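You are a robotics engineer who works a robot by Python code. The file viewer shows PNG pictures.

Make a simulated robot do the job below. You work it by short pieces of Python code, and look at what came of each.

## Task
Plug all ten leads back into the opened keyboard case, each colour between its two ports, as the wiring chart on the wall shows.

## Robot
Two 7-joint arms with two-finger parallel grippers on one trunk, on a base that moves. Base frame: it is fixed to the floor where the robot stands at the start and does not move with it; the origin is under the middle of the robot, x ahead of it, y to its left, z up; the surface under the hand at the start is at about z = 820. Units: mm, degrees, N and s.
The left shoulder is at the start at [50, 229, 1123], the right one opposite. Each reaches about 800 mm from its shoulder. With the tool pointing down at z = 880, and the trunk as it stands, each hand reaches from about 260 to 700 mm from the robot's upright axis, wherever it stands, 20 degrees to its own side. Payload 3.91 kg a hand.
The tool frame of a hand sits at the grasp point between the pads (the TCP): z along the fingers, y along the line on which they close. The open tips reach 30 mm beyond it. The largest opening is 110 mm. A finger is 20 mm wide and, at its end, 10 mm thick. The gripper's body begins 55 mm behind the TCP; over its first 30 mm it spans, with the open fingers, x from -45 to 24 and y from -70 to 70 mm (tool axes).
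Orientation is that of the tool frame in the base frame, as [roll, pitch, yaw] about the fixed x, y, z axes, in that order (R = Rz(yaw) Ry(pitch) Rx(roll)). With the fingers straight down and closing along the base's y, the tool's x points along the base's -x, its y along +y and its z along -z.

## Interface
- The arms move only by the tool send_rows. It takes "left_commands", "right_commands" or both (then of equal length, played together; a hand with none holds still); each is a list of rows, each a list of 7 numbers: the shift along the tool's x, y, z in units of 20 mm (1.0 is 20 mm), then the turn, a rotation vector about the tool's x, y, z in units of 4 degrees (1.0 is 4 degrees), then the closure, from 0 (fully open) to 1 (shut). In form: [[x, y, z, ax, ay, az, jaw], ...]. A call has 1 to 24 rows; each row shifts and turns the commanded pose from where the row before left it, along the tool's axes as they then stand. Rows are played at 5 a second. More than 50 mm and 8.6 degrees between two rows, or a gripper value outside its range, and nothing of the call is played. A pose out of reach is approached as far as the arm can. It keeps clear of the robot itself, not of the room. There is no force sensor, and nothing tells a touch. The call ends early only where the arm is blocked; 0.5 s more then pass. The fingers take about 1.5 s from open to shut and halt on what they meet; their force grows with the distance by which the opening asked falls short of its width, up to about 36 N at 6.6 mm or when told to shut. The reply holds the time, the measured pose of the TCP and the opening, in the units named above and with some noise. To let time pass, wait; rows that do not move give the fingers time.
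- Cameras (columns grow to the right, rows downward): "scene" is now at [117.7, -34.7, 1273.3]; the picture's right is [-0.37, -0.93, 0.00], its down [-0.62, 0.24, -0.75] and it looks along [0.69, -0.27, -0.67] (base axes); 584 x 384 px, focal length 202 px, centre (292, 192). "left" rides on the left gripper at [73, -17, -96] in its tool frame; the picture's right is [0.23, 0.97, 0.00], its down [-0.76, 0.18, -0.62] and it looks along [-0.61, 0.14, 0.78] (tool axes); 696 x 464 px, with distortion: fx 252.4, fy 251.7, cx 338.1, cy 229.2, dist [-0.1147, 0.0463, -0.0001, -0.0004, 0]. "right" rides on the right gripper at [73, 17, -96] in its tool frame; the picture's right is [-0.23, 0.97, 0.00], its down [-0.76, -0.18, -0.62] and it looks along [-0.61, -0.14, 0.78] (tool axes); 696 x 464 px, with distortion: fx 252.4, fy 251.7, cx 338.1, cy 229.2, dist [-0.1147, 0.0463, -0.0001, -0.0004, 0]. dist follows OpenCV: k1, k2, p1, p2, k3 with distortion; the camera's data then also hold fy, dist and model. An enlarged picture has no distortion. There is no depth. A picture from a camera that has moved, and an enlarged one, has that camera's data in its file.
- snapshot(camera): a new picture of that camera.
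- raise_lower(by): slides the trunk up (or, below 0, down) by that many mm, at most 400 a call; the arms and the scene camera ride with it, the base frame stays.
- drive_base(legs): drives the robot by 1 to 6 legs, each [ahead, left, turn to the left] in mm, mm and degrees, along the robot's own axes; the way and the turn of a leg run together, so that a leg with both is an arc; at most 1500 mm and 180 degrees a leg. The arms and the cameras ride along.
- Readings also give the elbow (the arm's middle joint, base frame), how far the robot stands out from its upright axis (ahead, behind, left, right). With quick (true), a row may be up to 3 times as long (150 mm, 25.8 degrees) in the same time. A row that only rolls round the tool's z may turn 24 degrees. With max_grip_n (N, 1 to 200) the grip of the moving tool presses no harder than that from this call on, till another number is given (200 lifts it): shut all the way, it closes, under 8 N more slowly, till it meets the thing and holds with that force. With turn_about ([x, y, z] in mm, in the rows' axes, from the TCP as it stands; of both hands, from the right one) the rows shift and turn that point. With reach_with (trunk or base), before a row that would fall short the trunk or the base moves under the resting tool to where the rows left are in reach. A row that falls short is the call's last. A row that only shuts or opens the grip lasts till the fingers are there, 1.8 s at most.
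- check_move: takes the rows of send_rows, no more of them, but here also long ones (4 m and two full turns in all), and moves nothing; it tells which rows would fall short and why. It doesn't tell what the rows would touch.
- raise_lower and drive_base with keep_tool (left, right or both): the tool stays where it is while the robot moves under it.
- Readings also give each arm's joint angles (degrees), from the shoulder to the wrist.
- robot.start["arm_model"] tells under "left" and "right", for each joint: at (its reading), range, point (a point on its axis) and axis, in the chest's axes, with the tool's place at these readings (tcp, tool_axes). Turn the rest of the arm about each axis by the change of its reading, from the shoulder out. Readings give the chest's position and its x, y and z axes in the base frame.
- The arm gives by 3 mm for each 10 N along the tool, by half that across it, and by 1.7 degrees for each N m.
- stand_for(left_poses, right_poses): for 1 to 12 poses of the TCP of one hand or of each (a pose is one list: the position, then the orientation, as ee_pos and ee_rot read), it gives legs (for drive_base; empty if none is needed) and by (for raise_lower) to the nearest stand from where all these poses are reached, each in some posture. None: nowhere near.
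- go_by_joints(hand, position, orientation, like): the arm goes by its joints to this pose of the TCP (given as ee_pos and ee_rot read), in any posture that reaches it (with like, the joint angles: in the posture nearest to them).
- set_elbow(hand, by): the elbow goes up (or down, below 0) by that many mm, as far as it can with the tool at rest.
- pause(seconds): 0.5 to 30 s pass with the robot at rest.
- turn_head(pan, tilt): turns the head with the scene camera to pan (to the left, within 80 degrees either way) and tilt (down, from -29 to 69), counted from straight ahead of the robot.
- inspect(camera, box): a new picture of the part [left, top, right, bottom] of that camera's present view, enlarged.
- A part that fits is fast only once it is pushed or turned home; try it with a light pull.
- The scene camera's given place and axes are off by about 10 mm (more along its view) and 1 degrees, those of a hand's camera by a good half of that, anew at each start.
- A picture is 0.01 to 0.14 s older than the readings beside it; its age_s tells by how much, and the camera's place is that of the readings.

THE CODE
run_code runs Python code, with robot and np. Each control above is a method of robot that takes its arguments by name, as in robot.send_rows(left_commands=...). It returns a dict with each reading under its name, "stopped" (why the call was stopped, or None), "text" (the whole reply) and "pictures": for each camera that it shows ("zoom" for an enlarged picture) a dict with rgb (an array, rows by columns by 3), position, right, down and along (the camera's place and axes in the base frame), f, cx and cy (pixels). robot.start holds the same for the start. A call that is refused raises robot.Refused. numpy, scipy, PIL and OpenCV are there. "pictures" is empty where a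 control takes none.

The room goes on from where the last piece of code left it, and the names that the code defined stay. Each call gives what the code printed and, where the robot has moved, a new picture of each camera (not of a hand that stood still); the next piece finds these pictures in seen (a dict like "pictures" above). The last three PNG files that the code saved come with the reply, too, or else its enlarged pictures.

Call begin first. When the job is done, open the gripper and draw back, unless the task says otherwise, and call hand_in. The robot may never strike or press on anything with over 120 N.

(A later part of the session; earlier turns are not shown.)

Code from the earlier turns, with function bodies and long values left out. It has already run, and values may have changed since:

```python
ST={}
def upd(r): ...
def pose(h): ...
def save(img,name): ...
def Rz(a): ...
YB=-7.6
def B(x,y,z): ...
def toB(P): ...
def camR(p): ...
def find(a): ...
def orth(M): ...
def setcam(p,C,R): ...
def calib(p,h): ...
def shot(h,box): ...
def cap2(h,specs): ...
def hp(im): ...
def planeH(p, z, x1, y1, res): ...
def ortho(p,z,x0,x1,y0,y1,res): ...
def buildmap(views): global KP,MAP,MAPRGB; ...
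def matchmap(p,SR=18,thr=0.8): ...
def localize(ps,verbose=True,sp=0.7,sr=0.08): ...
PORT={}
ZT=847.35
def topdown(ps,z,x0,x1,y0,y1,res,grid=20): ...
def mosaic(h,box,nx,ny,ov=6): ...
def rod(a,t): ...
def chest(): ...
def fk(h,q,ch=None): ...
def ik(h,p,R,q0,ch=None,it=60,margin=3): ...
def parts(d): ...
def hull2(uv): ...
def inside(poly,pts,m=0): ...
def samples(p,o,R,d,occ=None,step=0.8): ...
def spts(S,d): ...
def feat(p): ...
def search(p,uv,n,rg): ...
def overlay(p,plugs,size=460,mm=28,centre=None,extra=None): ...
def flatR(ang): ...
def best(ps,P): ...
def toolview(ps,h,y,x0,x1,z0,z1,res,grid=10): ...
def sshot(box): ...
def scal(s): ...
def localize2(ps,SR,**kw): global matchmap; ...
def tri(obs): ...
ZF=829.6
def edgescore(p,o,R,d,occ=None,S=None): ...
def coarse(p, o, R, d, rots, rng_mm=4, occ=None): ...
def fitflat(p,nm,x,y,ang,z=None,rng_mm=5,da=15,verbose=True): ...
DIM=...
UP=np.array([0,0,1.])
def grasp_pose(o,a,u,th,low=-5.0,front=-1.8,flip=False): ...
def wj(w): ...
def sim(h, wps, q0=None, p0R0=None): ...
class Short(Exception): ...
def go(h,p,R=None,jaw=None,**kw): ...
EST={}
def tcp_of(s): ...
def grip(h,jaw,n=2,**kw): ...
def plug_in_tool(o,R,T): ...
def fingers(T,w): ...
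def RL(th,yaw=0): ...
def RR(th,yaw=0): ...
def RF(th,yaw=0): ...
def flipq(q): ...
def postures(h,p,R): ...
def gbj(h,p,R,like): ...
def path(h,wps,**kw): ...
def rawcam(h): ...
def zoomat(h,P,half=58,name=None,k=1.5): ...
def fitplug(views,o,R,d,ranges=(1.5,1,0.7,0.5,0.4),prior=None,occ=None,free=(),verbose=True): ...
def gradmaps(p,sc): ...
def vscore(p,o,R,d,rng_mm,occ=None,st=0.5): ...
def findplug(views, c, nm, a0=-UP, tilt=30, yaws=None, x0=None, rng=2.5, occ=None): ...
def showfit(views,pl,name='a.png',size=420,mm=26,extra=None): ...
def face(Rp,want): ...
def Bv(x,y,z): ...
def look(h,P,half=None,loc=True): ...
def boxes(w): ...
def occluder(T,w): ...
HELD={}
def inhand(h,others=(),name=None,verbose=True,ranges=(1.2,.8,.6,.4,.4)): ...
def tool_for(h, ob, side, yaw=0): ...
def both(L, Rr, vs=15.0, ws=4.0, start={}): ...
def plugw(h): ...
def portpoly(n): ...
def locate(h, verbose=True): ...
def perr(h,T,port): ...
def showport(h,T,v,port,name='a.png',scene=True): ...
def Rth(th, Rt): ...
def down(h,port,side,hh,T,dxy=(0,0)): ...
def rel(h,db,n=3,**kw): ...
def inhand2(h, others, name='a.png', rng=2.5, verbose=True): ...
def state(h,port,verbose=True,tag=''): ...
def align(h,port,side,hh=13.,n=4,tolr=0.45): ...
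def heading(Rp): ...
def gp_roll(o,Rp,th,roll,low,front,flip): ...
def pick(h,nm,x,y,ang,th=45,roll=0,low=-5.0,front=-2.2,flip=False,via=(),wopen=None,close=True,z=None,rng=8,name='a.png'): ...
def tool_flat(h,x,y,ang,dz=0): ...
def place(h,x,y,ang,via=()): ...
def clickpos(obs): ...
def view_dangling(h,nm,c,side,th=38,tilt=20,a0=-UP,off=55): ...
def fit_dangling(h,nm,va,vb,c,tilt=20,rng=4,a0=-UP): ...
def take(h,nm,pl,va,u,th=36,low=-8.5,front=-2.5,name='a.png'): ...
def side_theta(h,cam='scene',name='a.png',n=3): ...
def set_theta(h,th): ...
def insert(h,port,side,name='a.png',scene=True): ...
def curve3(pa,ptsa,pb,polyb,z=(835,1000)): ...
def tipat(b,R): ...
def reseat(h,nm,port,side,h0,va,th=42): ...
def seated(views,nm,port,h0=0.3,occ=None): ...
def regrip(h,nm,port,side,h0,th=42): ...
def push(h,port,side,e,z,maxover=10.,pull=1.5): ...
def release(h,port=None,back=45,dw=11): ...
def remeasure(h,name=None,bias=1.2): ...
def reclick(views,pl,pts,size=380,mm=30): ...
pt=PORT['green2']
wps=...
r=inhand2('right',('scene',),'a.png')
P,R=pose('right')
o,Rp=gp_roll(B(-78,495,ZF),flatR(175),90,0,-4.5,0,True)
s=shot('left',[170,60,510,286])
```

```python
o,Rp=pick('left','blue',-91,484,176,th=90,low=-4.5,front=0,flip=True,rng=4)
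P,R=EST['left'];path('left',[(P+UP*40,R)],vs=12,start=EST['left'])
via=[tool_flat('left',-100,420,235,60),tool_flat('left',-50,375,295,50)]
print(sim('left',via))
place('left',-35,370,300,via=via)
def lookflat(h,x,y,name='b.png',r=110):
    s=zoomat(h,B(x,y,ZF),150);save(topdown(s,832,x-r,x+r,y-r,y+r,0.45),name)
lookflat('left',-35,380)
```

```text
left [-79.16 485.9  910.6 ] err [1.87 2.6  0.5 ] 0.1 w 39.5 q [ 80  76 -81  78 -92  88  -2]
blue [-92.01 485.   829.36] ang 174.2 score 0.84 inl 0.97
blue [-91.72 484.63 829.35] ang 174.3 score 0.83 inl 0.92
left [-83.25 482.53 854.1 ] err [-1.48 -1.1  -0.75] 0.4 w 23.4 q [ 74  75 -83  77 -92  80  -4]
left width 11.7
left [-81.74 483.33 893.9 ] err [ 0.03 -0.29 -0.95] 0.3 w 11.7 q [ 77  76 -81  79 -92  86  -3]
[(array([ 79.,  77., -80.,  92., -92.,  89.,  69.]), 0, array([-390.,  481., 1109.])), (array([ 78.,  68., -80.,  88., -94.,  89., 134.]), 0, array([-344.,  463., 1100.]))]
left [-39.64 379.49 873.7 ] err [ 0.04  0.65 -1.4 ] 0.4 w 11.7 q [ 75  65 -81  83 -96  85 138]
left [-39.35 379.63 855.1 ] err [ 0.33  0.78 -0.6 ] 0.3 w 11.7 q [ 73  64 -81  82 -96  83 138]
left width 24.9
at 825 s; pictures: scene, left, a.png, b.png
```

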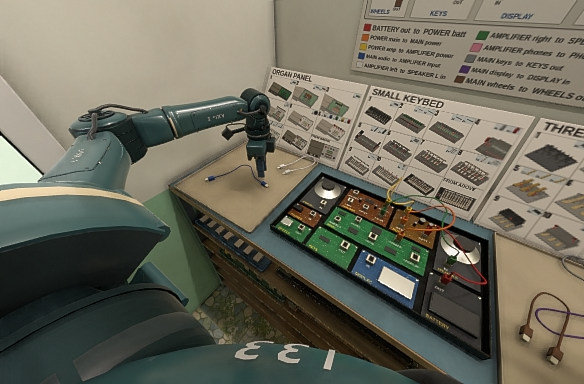

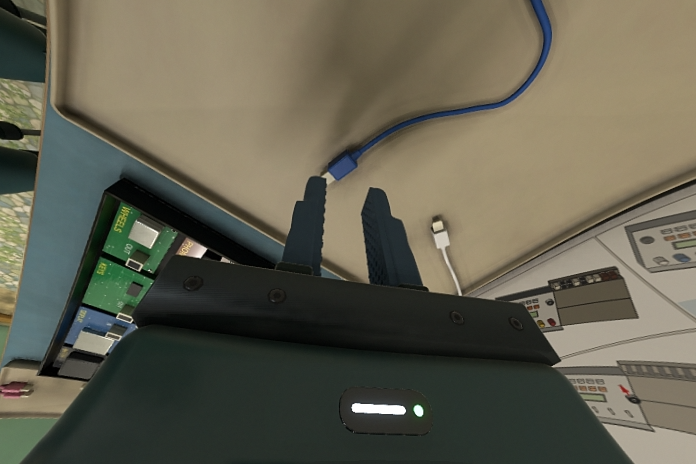

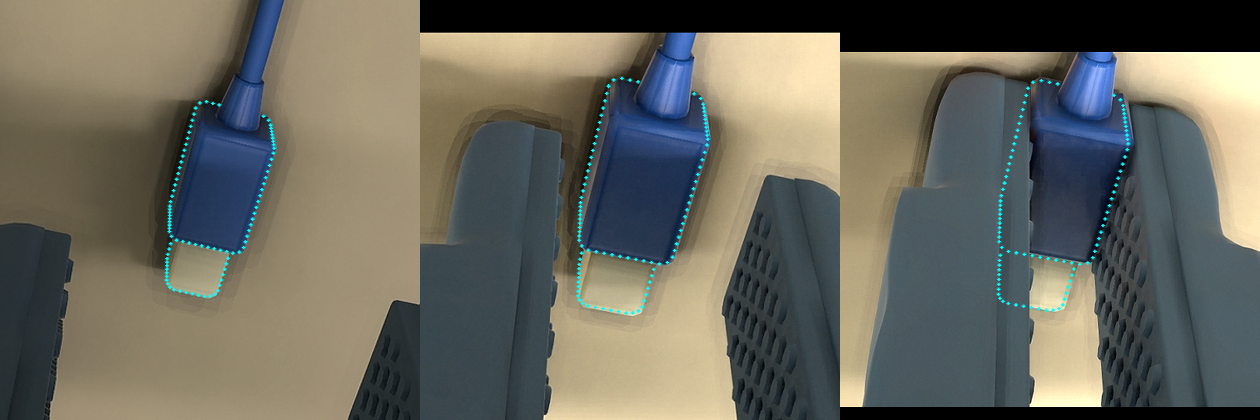

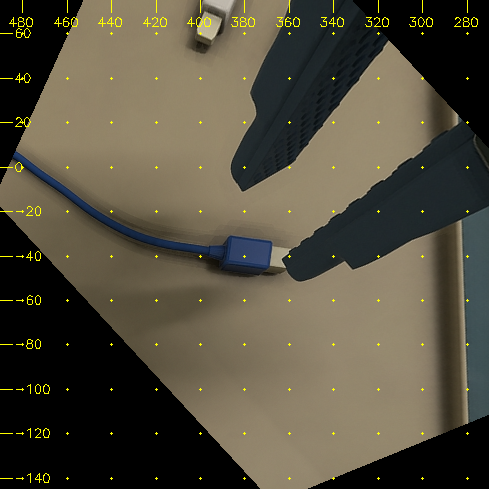

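```python
def guard(h,wps,lim=6):
    s=sim(h,wps)
    if max(x[1] for x in s)>lim:raise Short('would need another elbow: '+str(s))
    return s
via=[(B(-50,370,960),RF(0,200)),(B(-50,380,960),RF(0,100))]
pg,Rg=gp_roll(B(-41,368,ZF),flatR(-96),42,0,-5,-2.2,False)
guard('left',via+[(pg+UP*45,Rg),(pg,Rg)])
o,Rp=pick('left','blue',-41,368,-96,th=42,via=via,rng=5)
P,R=EST['left'];path('left',[(P+UP*40,R)],vs=10,start=EST['left']);remeasure('left')
wps=[(B(-60,420,1000),RF(-35,95)),(B(-90,380,1120),RF(-10,130)),(B(-110,260,1150),RF(0,200)),(B(-110,170,1150),RF(20,235)),(B(-110,90,1150),RL(42,-10))]
guard('left',wps);path('left',wps,vs=20,ws=5)
upd(robot.turn_head(pan=12,tilt=40));upd(robot.pause(seconds=3))
b=zoomat('scene',pose('left')[0]-UP*130,95,'b.png',1.4)
```

```text
left [-37.51 405.1  901.1 ] err [-0.44 -0.28 -1.67] 0.3 w 39.5 q [  68   56  -68   39  -56  103 -112]
blue [-40.4  370.63 829.35] ang -98.2 score 0.86 inl 0.84
blue [-40.85 370.08 829.36] ang -97.7 score 0.83 inl 0.89
left [-34.57 398.93 851.5 ] err [ 2.25 -1.03  0.66] 0.4 w 23.5 q [  65   50  -67   29  -60  104 -120]
left width 11.6
left [-34.49 401.36 889.9 ] err [ 2.33  1.41 -0.94] 0.3 w 11.6 q [  68   53  -66   35  -60  106 -115]
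fit n 87 inl 0.89 med 0.058 sd [0.18 0.22 0.61 0.9  0.65 0.41] off []
left in hand [ 4.4  -0.4  36.99] tip [11.25 -0.41 44.54] theta 42.2 n [-0. -1.  0.] loc [None]
theta used 41.5
left [-112.46   89.01 1150.5 ] err [-2.46 -0.99  0.5 ] 0.2 w 11.6 q [119  53 -97 100 -37  76 128]
at 855 s; pictures: scene, left, a.png, b.png
```

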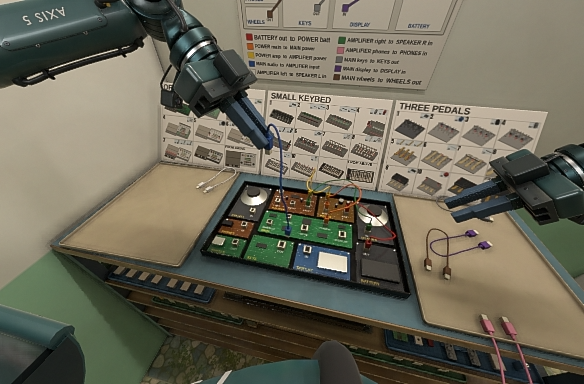

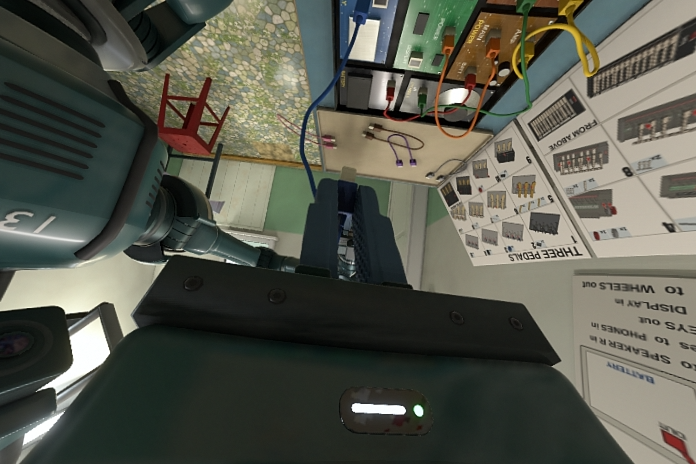

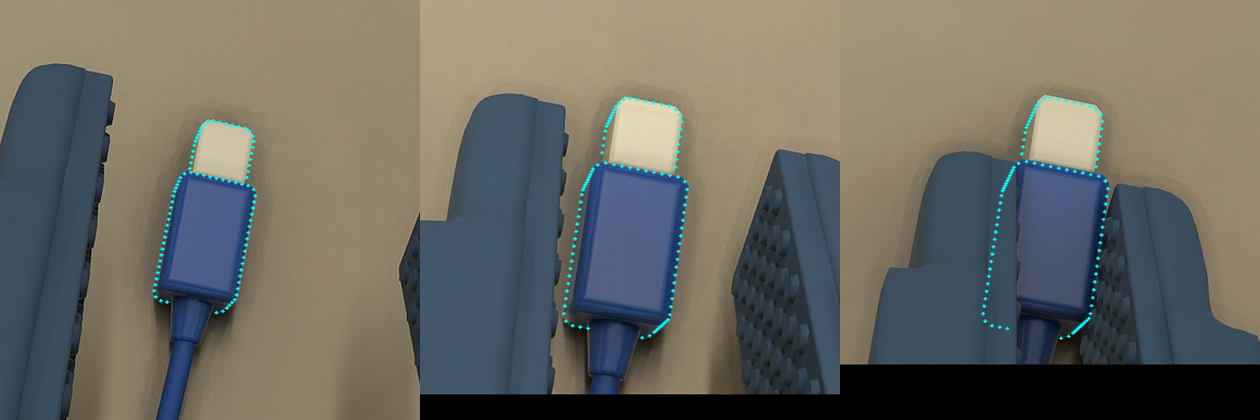

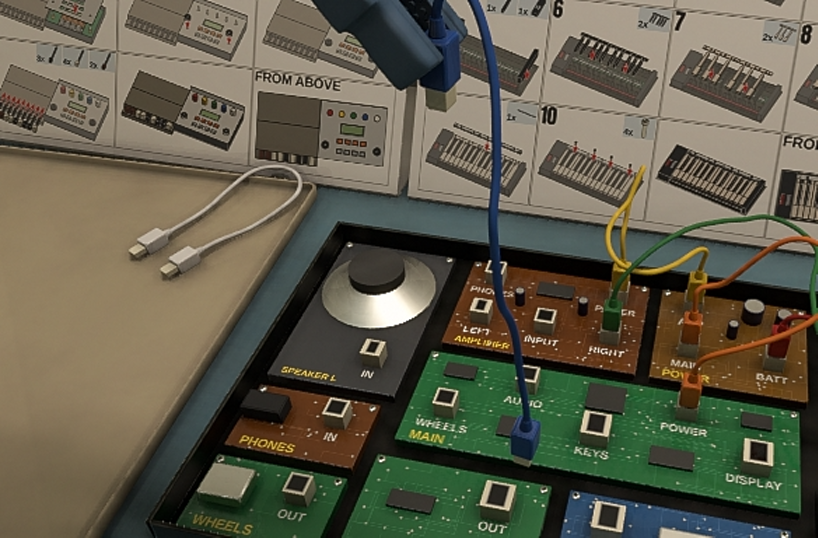

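```python
lp=calib(seen['left'],'left')
c=clickpos([(b,526/1.4,440/1.4),(lp,361,12)])
va,vb=view_dangling('right','blue',c,(0,-1))
pl=fit_dangling('right','blue',va,vb,c,rng=6)
u=face(pl[1],Bv(-0.3,-1,0));print(u@Rz(YB))
pg,Rg=grasp_pose(pl[0],pl[1][:,2],u,37,low=-8.5,front=-2.5);print(sim('right',[(pg+u*30,Rg),(pg,Rg)]))
```

```text
plug at [-126.14   30.61  928.81] [0. 0.]
right [-125.86  -40.4   963.8 ] err [ 0.28  1.33 -1.3 ] 0.3 w 44.5 q [ 113   32 -118  114  120  -32  -26]
fit n 174 inl 0.90 med 0.069 sd [0.08 0.24 0.12 0.88 0.31 0.55] off [ 0.02 -0.01  0.01]
blue o [-121.23   28.2   917.55] axis [ 0.09 -0.   -1.  ] x [ 0.99 -0.14  0.09] score 0.96
[-0.13 -0.99 -0.01]
[(array([ 126.,   18., -134.,  118.,  102.,  -12.,    4.]), 0, array([-223., -355., 1288.])), (array([ 125.,   12., -133.,  115.,  103.,  -11.,    7.]), 0, array([-216., -326., 1289.]))]
at 859 s; pictures: scene, right, a.png
```

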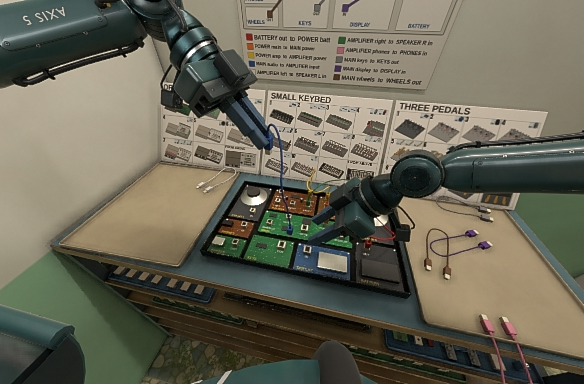

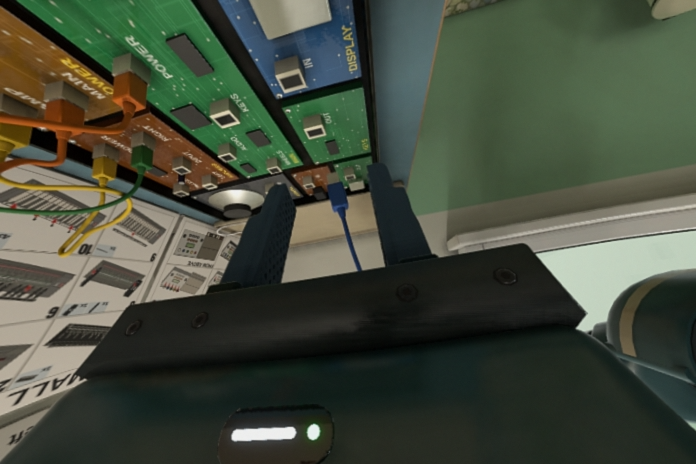

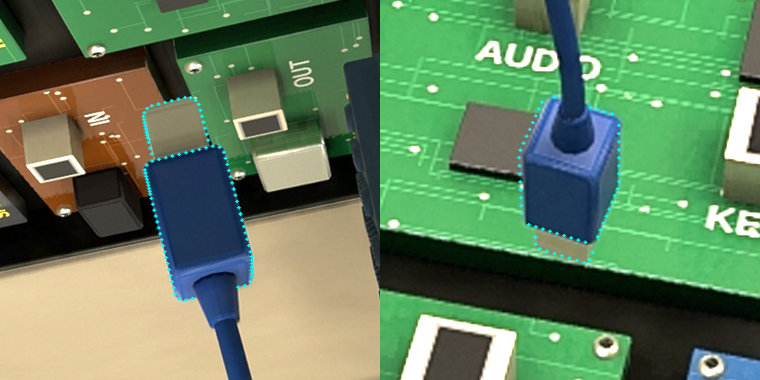

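```python
upd(robot.set_elbow(hand='right',by=-130));print(toB(ST['right_elbow']),ST['right_joint angles'])
upd(robot.set_elbow(hand='left',by=-50));upd(robot.pause(seconds=2))
c=pl[0]-10*pl[1][:,2];va=look('right',c,70);vb=look('scene',c)
pl=findplug([va,vb],c,'blue',pl[1][:,2],10,[-15,0,15],pl[1][:,0],rng=4)
take('right','blue',pl,va,face(pl[1],Bv(-0.3,-1,0)),th=36)
```

```text
[-214.11 -445.13 1091.8 ] [82.7, 36.5, -83.3, 113.5, 95.1, -57.6, -15.5]
fit n 173 inl 0.85 med 0.073 sd [0.08 0.24 0.12 0.84 0.31 0.56] off [ 0.02 -0.01  0.01]
blue o [-121.21   28.24  917.53] axis [ 0.09 -0.   -1.  ] x [ 0.99 -0.13  0.09] score 0.95
moved [-0.11 -0.03 -0.13] score 0.95 inl 0.96
expected [ 5.66 -0.08 35.16]
right width 11.8
fit n 91 inl 0.90 med 0.046 sd [0.26 0.5  0.31 0.78 0.39 0.56] off []
right in hand [ 5.65 -0.15 34.93] tip [11.69 -0.2  43.15] theta 36.3 n [ 0.   -1.   -0.01] loc [0.15]
theta used 35.6
at 869 s; pictures: scene, right, a.png
```

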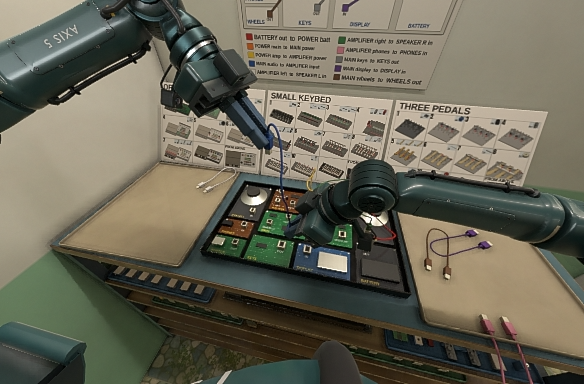

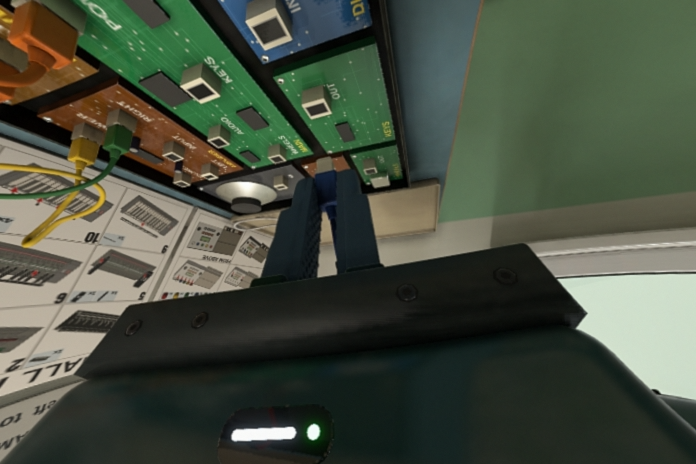

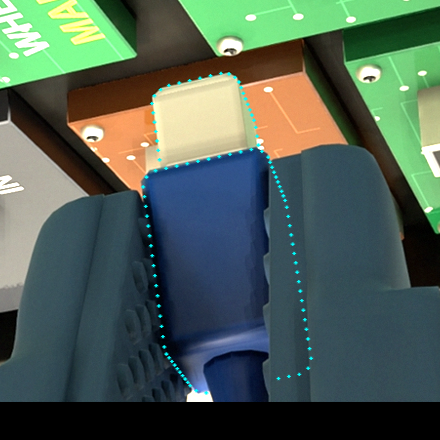

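```python
pt=PORT['blue1']
L=[tool_for('left',(-70,90,1030),(0,1)),tool_for('left',(30,80,960),(0,1)),tool_for('left',(pt['x'],pt['y'],ZT+24),(0,1))]
Rr=[tool_for('right',(-110,-40,960),(0,-1)),tool_for('right',(-55,-55,980),(0,-1)),tool_for('right',(-40,-50,965),(0,-1))]
guard('left',L);guard('right',Rr);both(L,Rr)
upd(robot.turn_head(pan=8,tilt=45));upd(robot.pause(seconds=0.5))
r=inhand2('left',('scene',),'c.png');th0=np.degrees(np.arctan2(HELD['left']['R'][0,2],HELD['left']['R'][2,2]))
print(HELD['left']['o'],th0)
zoomat('scene',B(20,20,900),75,'b.png',1.3);
```

```text
left [ 48.92  76.44 900.5 ] err [ 0.31 -0.48 -1.47] q [ 78  35 -84  68 -61  65 112]
right [-40.71 -66.16 998.1 ] err [-0.58 -0.46  1.41] q [ 86  32 -79  94 104 -68 -31]
fit n 86 inl 0.95 med 0.057 sd [0.05 0.56 0.22 0.94 0.3  0.55] off []
left in hand [ 4.52 -0.31 36.67] tip [11.5  -0.27 44.11] theta 43.2 n [ 0. -1.  0.] loc [0.15]
depth shift 0.0 per view [0.] [0.92] loc [0.15, 0.15]
fit n 115 inl 0.92 med 0.060 sd [0.06 0.4  0.16 0.98 0.35 0.55] off [-0. -0. -0.]
left 2-view in hand [ 4.33 -0.25 37.02] theta 43.0
[ 4.43 -0.4  36.96] 41.4931780450919
at 876 s; pictures: scene, right, left, c.png, b.png
```

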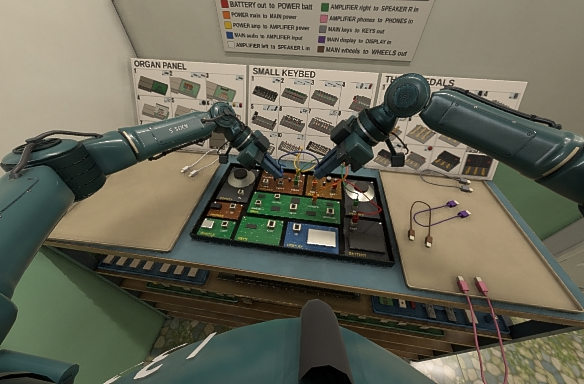

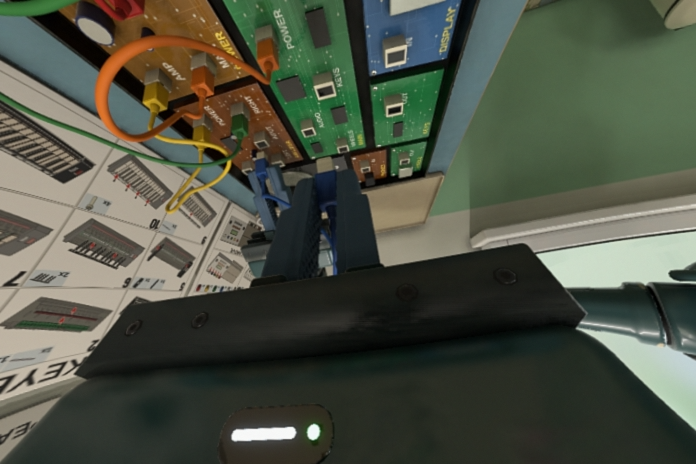

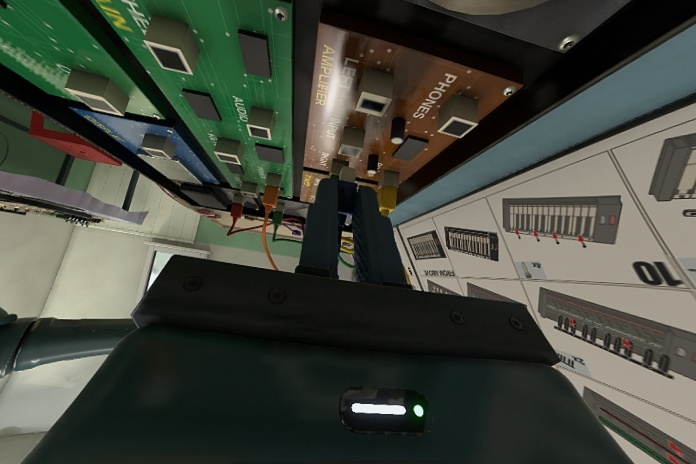

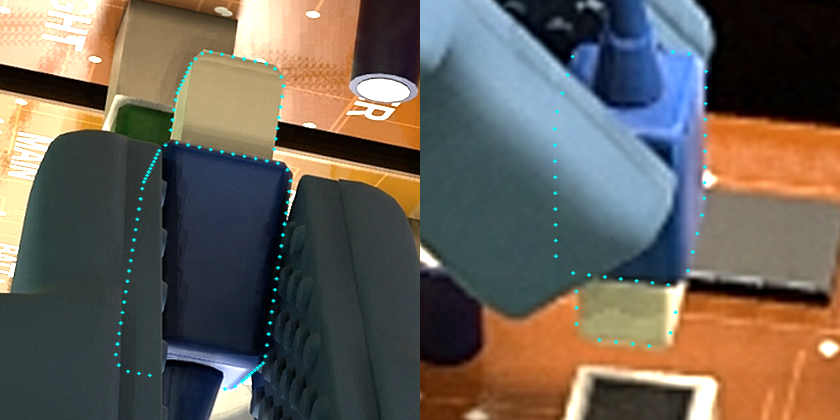

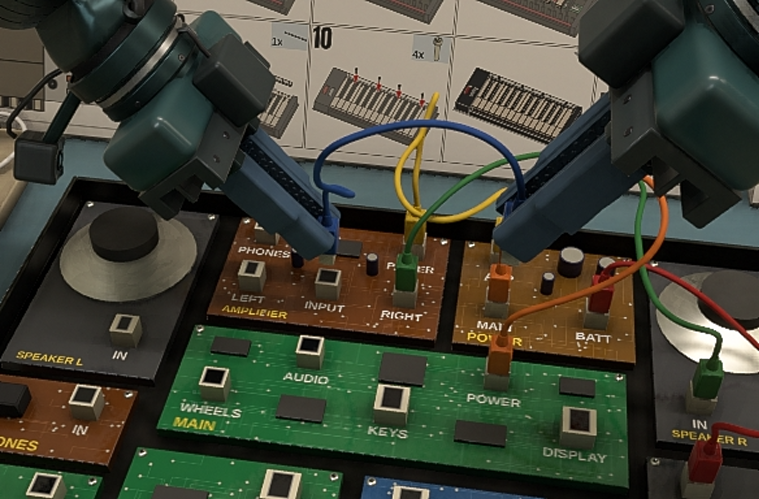

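```python
import inspect as _i
print(HELD)
for h in ('left','right'):
    print(h, pose(h))
names=['insert','release','tool_for','plugw','take','pick','place','remeasure','view_dangling','fit_dangling','both','path','go','inhand2','seated']
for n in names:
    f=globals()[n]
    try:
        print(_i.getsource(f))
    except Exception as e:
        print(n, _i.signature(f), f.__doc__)
sshot('s.png') if False else None
```

```text
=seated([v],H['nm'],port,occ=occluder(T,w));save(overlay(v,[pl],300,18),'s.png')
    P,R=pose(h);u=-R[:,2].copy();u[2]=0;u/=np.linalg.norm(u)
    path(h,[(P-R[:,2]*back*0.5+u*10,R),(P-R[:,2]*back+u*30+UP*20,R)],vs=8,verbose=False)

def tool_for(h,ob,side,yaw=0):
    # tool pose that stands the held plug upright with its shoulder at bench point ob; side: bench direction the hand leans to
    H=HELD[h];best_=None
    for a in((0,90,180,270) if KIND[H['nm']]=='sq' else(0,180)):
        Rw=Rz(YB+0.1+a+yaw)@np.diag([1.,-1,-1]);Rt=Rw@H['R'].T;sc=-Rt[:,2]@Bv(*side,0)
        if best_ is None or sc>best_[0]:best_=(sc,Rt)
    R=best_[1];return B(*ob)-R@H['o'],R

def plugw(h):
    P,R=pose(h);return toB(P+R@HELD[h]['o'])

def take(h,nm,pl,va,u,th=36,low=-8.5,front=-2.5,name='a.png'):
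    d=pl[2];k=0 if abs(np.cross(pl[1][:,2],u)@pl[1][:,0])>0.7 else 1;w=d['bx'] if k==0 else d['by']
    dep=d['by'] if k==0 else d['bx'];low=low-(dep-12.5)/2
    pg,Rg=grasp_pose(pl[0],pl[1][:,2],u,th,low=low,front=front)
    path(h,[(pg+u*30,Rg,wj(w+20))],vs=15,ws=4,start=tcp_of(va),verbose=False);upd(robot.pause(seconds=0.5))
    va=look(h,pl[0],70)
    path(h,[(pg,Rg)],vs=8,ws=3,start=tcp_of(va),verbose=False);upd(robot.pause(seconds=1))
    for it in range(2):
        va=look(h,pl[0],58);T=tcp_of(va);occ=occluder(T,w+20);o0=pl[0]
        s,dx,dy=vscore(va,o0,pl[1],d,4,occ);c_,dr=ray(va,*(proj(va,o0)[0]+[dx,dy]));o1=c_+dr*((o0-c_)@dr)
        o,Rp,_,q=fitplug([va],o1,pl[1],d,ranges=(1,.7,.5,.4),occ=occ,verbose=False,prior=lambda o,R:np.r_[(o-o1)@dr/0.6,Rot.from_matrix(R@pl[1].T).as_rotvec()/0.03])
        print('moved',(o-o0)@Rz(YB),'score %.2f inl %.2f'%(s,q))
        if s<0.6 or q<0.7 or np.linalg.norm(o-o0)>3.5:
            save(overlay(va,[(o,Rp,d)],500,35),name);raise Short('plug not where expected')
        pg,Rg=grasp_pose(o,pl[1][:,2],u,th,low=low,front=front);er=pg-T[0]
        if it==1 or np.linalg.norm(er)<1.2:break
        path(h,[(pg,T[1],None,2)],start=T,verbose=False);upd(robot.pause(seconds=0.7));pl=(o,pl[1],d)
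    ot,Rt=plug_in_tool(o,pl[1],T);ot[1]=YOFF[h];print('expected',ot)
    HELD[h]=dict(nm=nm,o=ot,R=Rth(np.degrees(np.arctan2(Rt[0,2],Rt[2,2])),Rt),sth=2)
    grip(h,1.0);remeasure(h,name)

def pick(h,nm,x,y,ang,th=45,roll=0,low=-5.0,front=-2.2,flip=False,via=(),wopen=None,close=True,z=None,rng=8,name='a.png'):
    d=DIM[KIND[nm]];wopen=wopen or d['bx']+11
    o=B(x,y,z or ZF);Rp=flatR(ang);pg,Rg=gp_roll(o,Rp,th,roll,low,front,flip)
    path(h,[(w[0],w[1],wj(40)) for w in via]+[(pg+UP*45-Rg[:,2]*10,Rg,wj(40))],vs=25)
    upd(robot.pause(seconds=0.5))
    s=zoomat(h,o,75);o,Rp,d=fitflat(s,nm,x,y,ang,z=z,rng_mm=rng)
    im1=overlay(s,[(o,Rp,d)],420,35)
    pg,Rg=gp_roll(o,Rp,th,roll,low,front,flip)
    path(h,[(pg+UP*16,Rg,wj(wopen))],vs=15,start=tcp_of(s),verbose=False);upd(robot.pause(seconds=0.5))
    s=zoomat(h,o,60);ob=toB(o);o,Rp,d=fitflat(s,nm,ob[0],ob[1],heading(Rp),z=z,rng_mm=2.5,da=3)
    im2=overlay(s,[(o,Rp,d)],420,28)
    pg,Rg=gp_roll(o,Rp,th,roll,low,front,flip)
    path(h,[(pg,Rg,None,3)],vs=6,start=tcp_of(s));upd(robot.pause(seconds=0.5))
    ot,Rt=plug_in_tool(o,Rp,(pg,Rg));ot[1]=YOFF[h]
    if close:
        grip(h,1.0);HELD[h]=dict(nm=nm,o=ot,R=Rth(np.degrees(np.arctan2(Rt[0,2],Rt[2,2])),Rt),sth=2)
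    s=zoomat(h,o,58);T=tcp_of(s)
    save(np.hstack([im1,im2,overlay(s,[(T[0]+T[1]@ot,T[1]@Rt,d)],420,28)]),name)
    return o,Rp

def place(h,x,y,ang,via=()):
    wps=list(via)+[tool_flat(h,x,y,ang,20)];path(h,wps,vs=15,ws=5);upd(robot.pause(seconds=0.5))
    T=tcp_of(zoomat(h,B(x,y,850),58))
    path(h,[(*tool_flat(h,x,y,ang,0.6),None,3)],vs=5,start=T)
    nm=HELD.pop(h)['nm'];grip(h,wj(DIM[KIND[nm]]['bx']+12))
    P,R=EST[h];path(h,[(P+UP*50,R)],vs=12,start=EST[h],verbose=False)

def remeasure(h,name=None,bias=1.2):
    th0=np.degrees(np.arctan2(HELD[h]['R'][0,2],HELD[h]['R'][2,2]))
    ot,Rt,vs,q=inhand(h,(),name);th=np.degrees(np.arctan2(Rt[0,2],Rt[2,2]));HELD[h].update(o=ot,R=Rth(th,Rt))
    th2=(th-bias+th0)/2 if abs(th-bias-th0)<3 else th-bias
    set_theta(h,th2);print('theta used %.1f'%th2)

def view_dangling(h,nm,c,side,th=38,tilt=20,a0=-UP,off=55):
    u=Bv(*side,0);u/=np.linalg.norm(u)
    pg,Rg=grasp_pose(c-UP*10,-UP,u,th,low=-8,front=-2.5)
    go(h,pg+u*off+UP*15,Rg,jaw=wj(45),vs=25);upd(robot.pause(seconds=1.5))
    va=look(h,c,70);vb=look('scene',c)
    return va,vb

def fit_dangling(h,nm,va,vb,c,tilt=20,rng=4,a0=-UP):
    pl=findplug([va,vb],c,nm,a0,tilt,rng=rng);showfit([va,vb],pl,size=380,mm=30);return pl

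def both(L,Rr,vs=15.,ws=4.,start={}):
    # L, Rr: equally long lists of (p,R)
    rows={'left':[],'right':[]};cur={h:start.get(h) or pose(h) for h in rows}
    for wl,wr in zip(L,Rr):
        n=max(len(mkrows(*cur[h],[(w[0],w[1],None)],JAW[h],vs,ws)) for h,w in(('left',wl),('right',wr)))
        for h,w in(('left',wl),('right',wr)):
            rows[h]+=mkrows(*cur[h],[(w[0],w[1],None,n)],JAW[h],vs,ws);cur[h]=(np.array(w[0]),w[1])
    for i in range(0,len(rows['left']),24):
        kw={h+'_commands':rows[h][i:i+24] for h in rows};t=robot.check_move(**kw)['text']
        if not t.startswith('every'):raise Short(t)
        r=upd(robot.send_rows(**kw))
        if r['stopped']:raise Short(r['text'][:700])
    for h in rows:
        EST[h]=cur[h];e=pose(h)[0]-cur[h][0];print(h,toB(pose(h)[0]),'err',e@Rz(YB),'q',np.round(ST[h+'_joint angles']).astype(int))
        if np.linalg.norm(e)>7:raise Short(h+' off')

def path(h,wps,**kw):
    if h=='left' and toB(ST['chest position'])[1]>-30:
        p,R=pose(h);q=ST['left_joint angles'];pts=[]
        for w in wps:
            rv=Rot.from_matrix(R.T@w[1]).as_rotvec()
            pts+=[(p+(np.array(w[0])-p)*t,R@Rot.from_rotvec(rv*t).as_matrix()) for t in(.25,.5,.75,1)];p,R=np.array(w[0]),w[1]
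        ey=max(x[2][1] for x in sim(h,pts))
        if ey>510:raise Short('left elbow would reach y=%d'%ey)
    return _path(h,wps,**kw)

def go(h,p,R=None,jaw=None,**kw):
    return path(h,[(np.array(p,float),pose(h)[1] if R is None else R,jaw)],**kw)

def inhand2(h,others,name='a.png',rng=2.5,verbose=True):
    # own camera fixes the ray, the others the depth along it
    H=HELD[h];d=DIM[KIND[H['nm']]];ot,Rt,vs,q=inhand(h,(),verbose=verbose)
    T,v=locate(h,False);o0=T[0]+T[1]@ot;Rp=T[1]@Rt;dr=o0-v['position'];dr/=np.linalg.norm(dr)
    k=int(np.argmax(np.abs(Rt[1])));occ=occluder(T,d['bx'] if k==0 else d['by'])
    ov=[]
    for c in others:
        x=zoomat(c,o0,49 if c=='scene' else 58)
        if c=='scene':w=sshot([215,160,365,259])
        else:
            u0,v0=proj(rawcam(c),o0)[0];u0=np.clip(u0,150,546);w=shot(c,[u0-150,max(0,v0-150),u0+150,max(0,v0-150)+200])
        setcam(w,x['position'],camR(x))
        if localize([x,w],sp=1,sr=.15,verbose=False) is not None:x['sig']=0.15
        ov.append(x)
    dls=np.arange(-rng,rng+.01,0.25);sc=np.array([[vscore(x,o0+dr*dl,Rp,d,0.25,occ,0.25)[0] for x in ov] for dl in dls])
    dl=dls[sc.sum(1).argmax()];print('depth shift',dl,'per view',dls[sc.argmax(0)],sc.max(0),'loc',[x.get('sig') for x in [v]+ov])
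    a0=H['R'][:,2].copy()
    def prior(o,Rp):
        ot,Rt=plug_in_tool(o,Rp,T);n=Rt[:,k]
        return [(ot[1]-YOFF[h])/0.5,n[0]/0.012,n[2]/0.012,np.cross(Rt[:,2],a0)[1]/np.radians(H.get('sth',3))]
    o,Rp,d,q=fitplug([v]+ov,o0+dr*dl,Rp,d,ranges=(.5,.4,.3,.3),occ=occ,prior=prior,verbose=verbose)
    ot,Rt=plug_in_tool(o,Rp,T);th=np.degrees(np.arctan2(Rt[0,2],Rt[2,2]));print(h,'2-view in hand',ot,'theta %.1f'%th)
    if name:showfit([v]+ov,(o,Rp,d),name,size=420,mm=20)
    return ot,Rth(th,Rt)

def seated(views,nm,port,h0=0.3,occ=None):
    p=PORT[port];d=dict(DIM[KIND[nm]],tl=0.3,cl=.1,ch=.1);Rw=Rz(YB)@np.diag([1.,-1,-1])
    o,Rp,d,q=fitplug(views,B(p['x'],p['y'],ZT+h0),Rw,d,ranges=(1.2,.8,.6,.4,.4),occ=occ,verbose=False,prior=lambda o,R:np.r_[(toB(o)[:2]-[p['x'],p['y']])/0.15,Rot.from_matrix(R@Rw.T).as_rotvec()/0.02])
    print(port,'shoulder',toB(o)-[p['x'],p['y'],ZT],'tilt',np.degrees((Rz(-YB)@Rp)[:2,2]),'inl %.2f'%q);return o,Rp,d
at 876 s; pictures: none, as the robot has not moved
```

```python
for h in HELD: print(h,HELD[h]['nm'],HELD[h]['o'],plugw(h))
print(DIM)
```

```text
left blue [ 4.43 -0.4  36.96] [ 48.82  55.38 869.98]
right blue [ 5.68 -0.15 34.91] [-40.55 -50.49 966.4 ]
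{'sq': {'bx': 12.5, 'by': 12.5, 'bl': 19.7, 'tx': 8.9, 'ty': 8.9, 'tl': 10.2, 'ch': 1.2, 'cl': 1.8, 'bv': 0.9}, 'fl': {'bx': 12.5, 'by': 12.5, 'bl': 19.7, 'tx': 8.9, 'ty': 4.9, 'tl': 10.2, 'ch': 1.2, 'cl': 1.8, 'bv': 0.9}, 'bg': {'bx': 16.5, 'by': 12.5, 'bl': 19.7, 'tx': 12.9, 'ty': 8.9, 'tl': 10.2, 'ch': 1.2, 'cl': 1.8, 'bv': 0.9}}
at 876 s; pictures: none, as the robot has not moved
```

```python
insert('left','blue1',(0,1))
```

```text
align tip (0.28 0.13) h 22.64 tilt (0.1 0.1)
  align tip (0.27 0.15) h 13.50 tilt (0.1 0.1)
  enter tip (-0.22 -0.20) h 7.77 tilt (0.3 0.1)
  push cmd 3.0 tip (-0.17 -0.15) h 6.31 tilt (0.1 0.1)
  push cmd 0.0 tip (-0.15 -0.18) h 5.41 tilt (0.1 0.1)
  push cmd -3.0 tip (-0.14 -0.14) h 1.89 tilt (0.2 0.1)
  push cmd -6.0 tip (-0.12 -0.14) h 0.15 tilt (0.2 0.0)
  push cmd -7.5 tip (-0.12 -0.16) h 0.12 tilt (0.2 -0.1)
  pull tip (-0.16 -0.11) h 0.12 tilt (0.2 0.2)
at 890 s; pictures: scene, left, a.png
```

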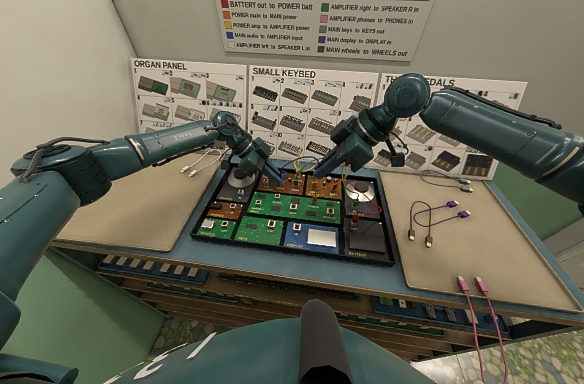

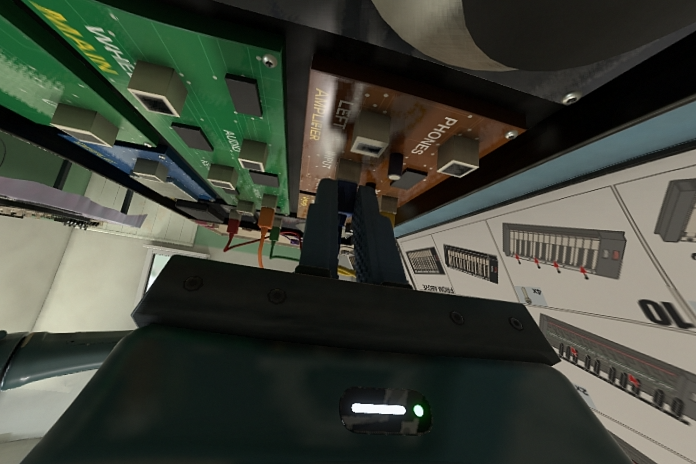

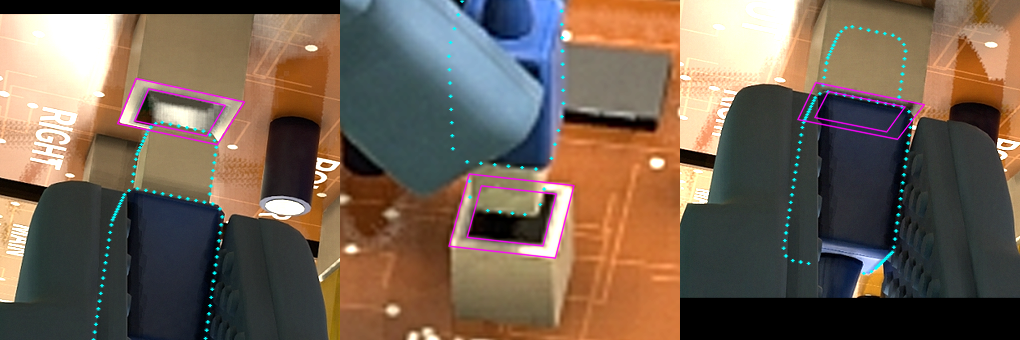

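```python
release('left','blue1')
P,R=pose('left');go('left',P+Bv(0,70,50),R,vs=15)
p=PORT['blue2']
for side in[(-1,0),(0,-1)]:
    w=[tool_for('right',(-70,10,930),side),tool_for('right',(p['x'],p['y'],ZT+24),side),tool_for('right',(p['x'],p['y'],ZT-5),side)]
    print(side,sim('right',w))
print(ST['right_joint angles'])
v=sshot([195,110,405,270]);save(v['rgb'],'s.png')
```

```text
left width 23.7
jump on release [ 0.15 -0.93 -0.04]
blue1 shoulder [-0.07 -0.02  0.39] tilt [0.33 0.4 ] inl 0.97
left [ 47.04 203.91 981.1 ] err [-0.16 -0.01  0.5 ] 0.3 w 23.7 q [ 84  46 -80  62 -56  82 105]
(-1, 0) [(array([ 92.,   6., -93., 106.,  56., -93., 100.]), 0, array([-166., -289., 1133.])), (array([ 86.,  -3., -98.,  84.,  51., -82.,  93.]), 0, array([-168., -240., 1100.])), (array([  83.,   -3., -100.,   83.,   48.,  -80.,   94.]), 0, array([-170., -238., 1085.]))]
(0, -1) [(array([ 83.,  26., -83.,  96.,  97., -61., -23.]), 0, array([-189., -392., 1093.])), (array([ 78.,  12., -84.,  73.,  98., -59., -35.]), 0, array([-175., -322., 1064.])), (array([ 76.,  12., -86.,  71.,  97., -57., -37.]), 0, array([-177., -319., 1050.]))]
[85.6, 32.3, -79.0, 94.0, 104.2, -68.1, -30.8]
at 895 s; pictures: scene, left, s.png
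```

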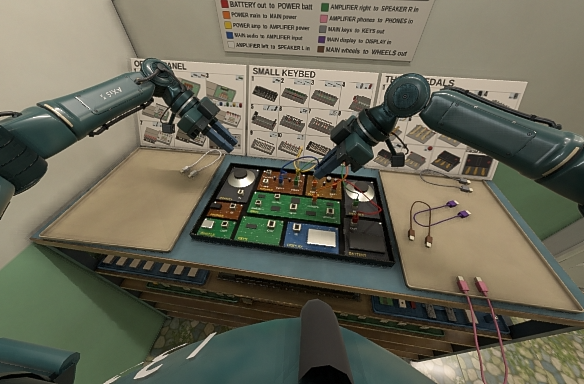

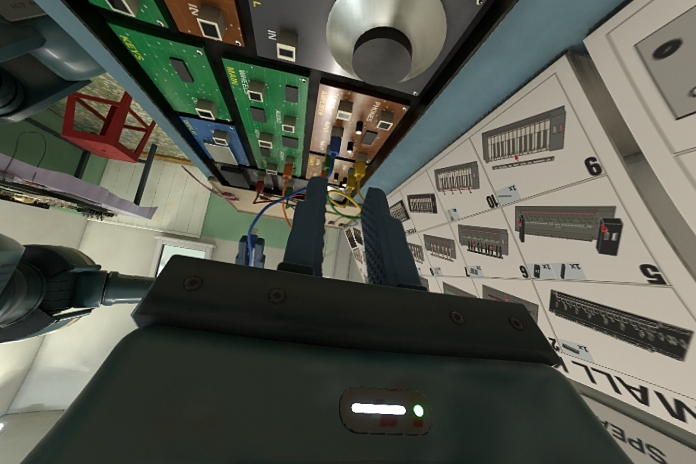

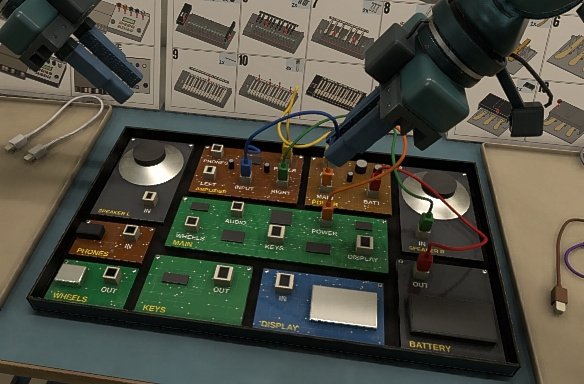

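```python
side=(-1,0);p=PORT['blue2']
w=[tool_for('right',(-70,10,940),side),tool_for('right',(p['x']-10,p['y'],ZT+50),side),tool_for('right',(p['x'],p['y'],ZT+24),side)]
guard('right',w)
path('right',w,vs=12,ws=4);upd(robot.pause(seconds=1))
v=sshot([215,130,365,230]);save(v['rgb'],'s.png')
```

```text
right [-26.95  56.03 904.9 ] err [-1.69  0.15  1.86] 0.4 w 11.8 q [ 85  -2 -97  85  50 -83  92]
at 904 s; pictures: scene, right, s.png
```

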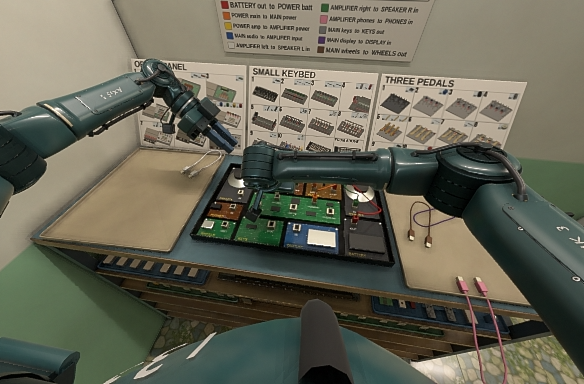

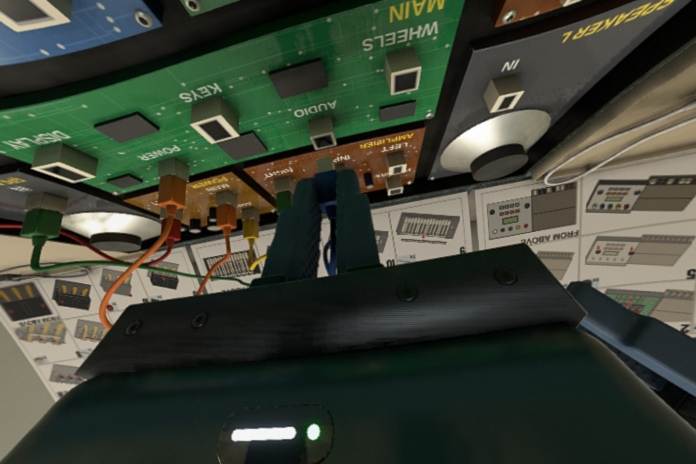

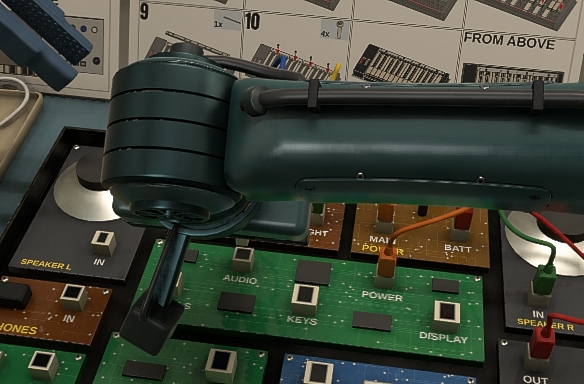

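```python
ot,Rt=inhand2('right',['left']);print(HELD['right']['o'])
```

```text
fit n 90 inl 0.92 med 0.037 sd [0.51 0.16 0.32 0.32 0.81 0.54] off []
right in hand [ 5.74 -0.05 34.89] tip [11.71 -0.03 43.15] theta 35.9 n [ 0. -1.  0.] loc [0.15]
depth shift 0.25 per view [0.25] [0.84] loc [0.15, 0.15]
fit n 150 inl 0.98 med 0.066 sd [0.14 0.07 0.11 0.26 0.34 0.5 ] off [ 0.02 -0.01  0.02]
right 2-view in hand [ 5.49 -0.1  35.17] theta 34.2
[ 5.68 -0.15 34.91]
at 904 s; pictures: a.png
```

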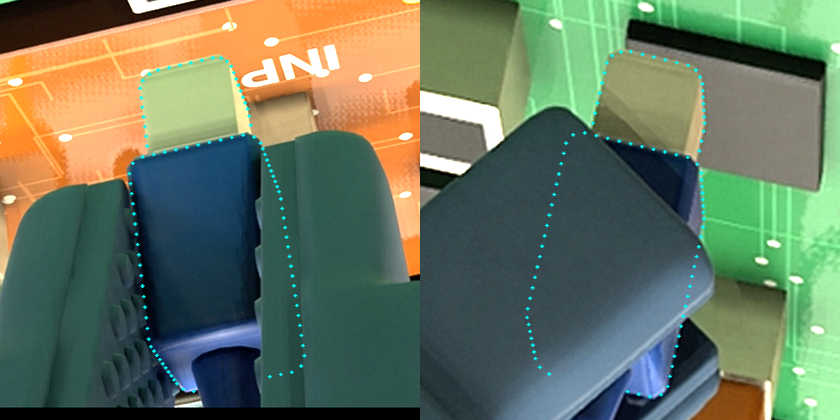

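```python
HELD['right'].update(o=ot,R=Rth(34.7,Rt))
insert('right','blue2',(-1,0),scene=False)
```

```text
align tip (-1.07 -0.51) h 24.72 tilt (0.9 0.3)
  align tip (0.38 0.12) h 12.80 tilt (0.2 0.1)
  enter tip (0.03 0.03) h 7.78 tilt (0.4 0.2)
  push cmd 3.0 tip (0.05 0.04) h 5.80 tilt (0.4 0.1)
  push cmd 0.0 tip (0.06 0.05) h 4.67 tilt (0.5 0.1)
  push cmd -3.0 tip (0.10 0.04) h 0.63 tilt (0.3 -0.3)
  push cmd -4.5 tip (0.12 0.04) h 0.19 tilt (0.4 -0.2)
  push cmd -6.0 tip (0.13 0.05) h 0.12 tilt (0.6 -0.1)
  push cmd -7.5 tip (0.14 0.05) h 0.07 tilt (0.5 -0.2)
  pull tip (0.08 0.02) h 0.09 tilt (0.2 -0.2)
at 919 s; pictures: scene, right, a.png
```

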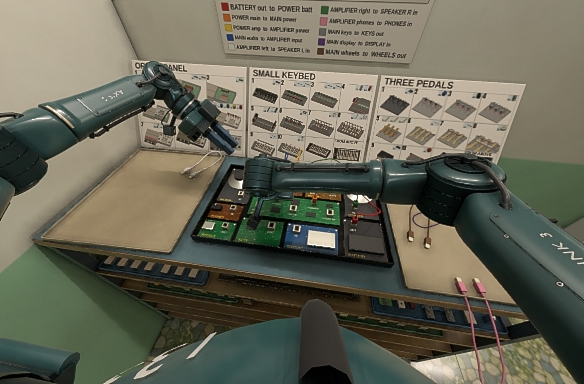

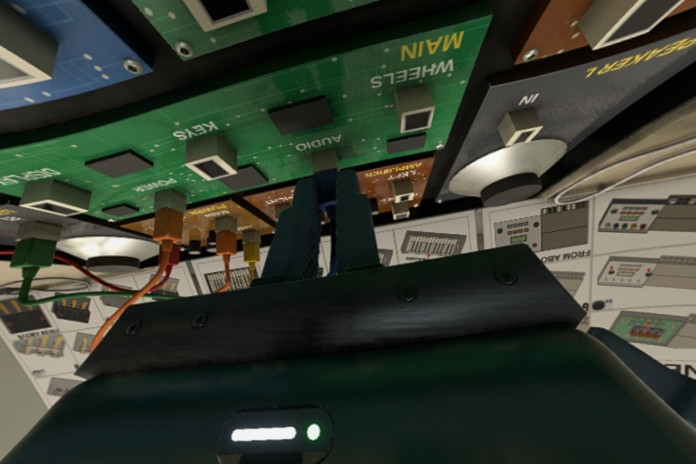

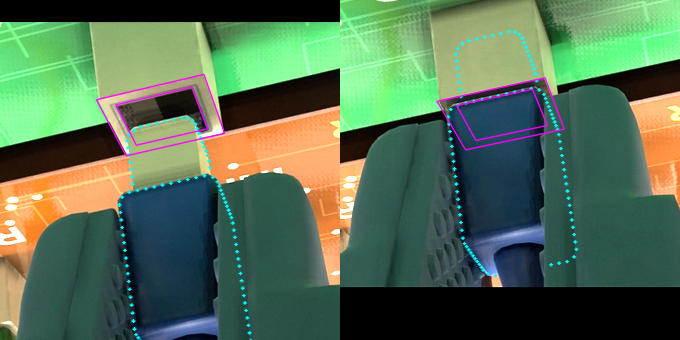

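```python
release('right','blue2')
v=zoomat('left',B(20,55,900),120);a=v['rgb']
P,R=pose('right');print(toB(P))
save(a,'a.png')
```

```text
right width 23.6
jump on release [-0.8  -1.23  0.03]
blue2 shoulder [-0.01  0.    0.2 ] tilt [0.1  0.55] inl 0.96
[-81.    55.07 937.5 ]
at 923 s; pictures: scene, right, s.png, a.png
```

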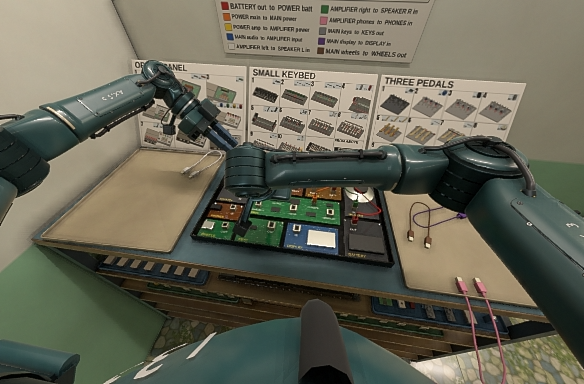

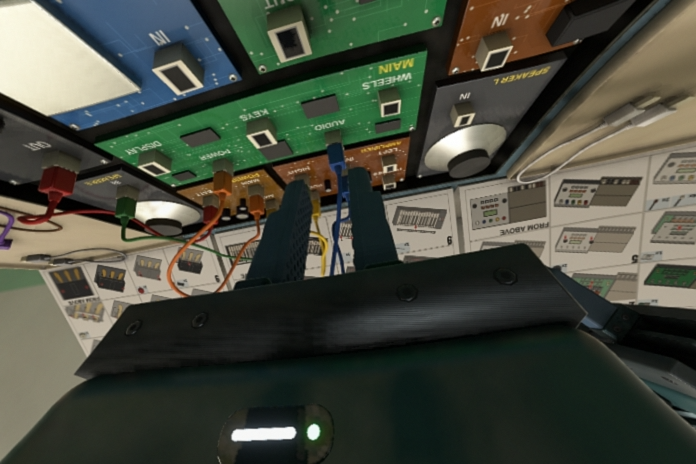

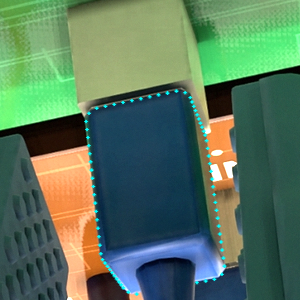

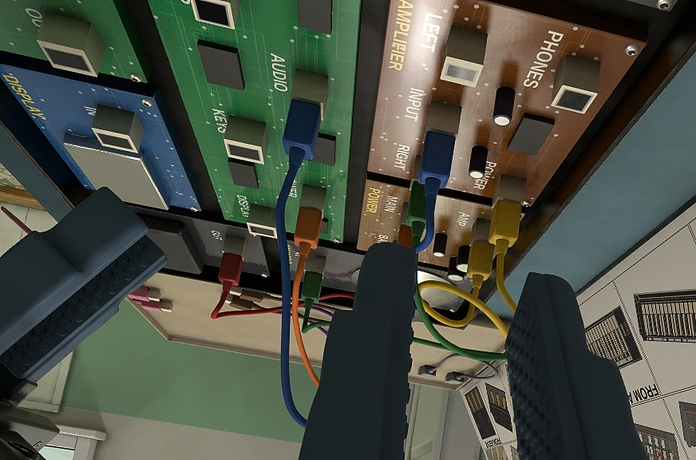

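```python
P,R=pose('right')
w=[(B(-120,0,1000),R),(B(-130,-200,1050),R)]
print(sim('right',w))
path('right',w,vs=25)
v=sshot([195,110,405,270]);save(v['rgb'],'s.png')
v=sshot([130,120,260,206]);save(v['rgb'],'a.png')
```

```text
[(array([  91.,    7.,  -86.,  113.,   59., -102.,  102.]), 0, array([-163., -293., 1139.])), (array([ 94.,  49., -76., 138.,  69., -98.,  85.]), 0, array([-255., -496., 1151.]))]
right [-132.4  -200.07 1048.5 ] err [-2.4  -0.07 -1.5 ] 0.1 w 23.6 q [ 97  49 -78 138  71 -96  86]
at 926 s; pictures: scene, right, s.png, a.png
```

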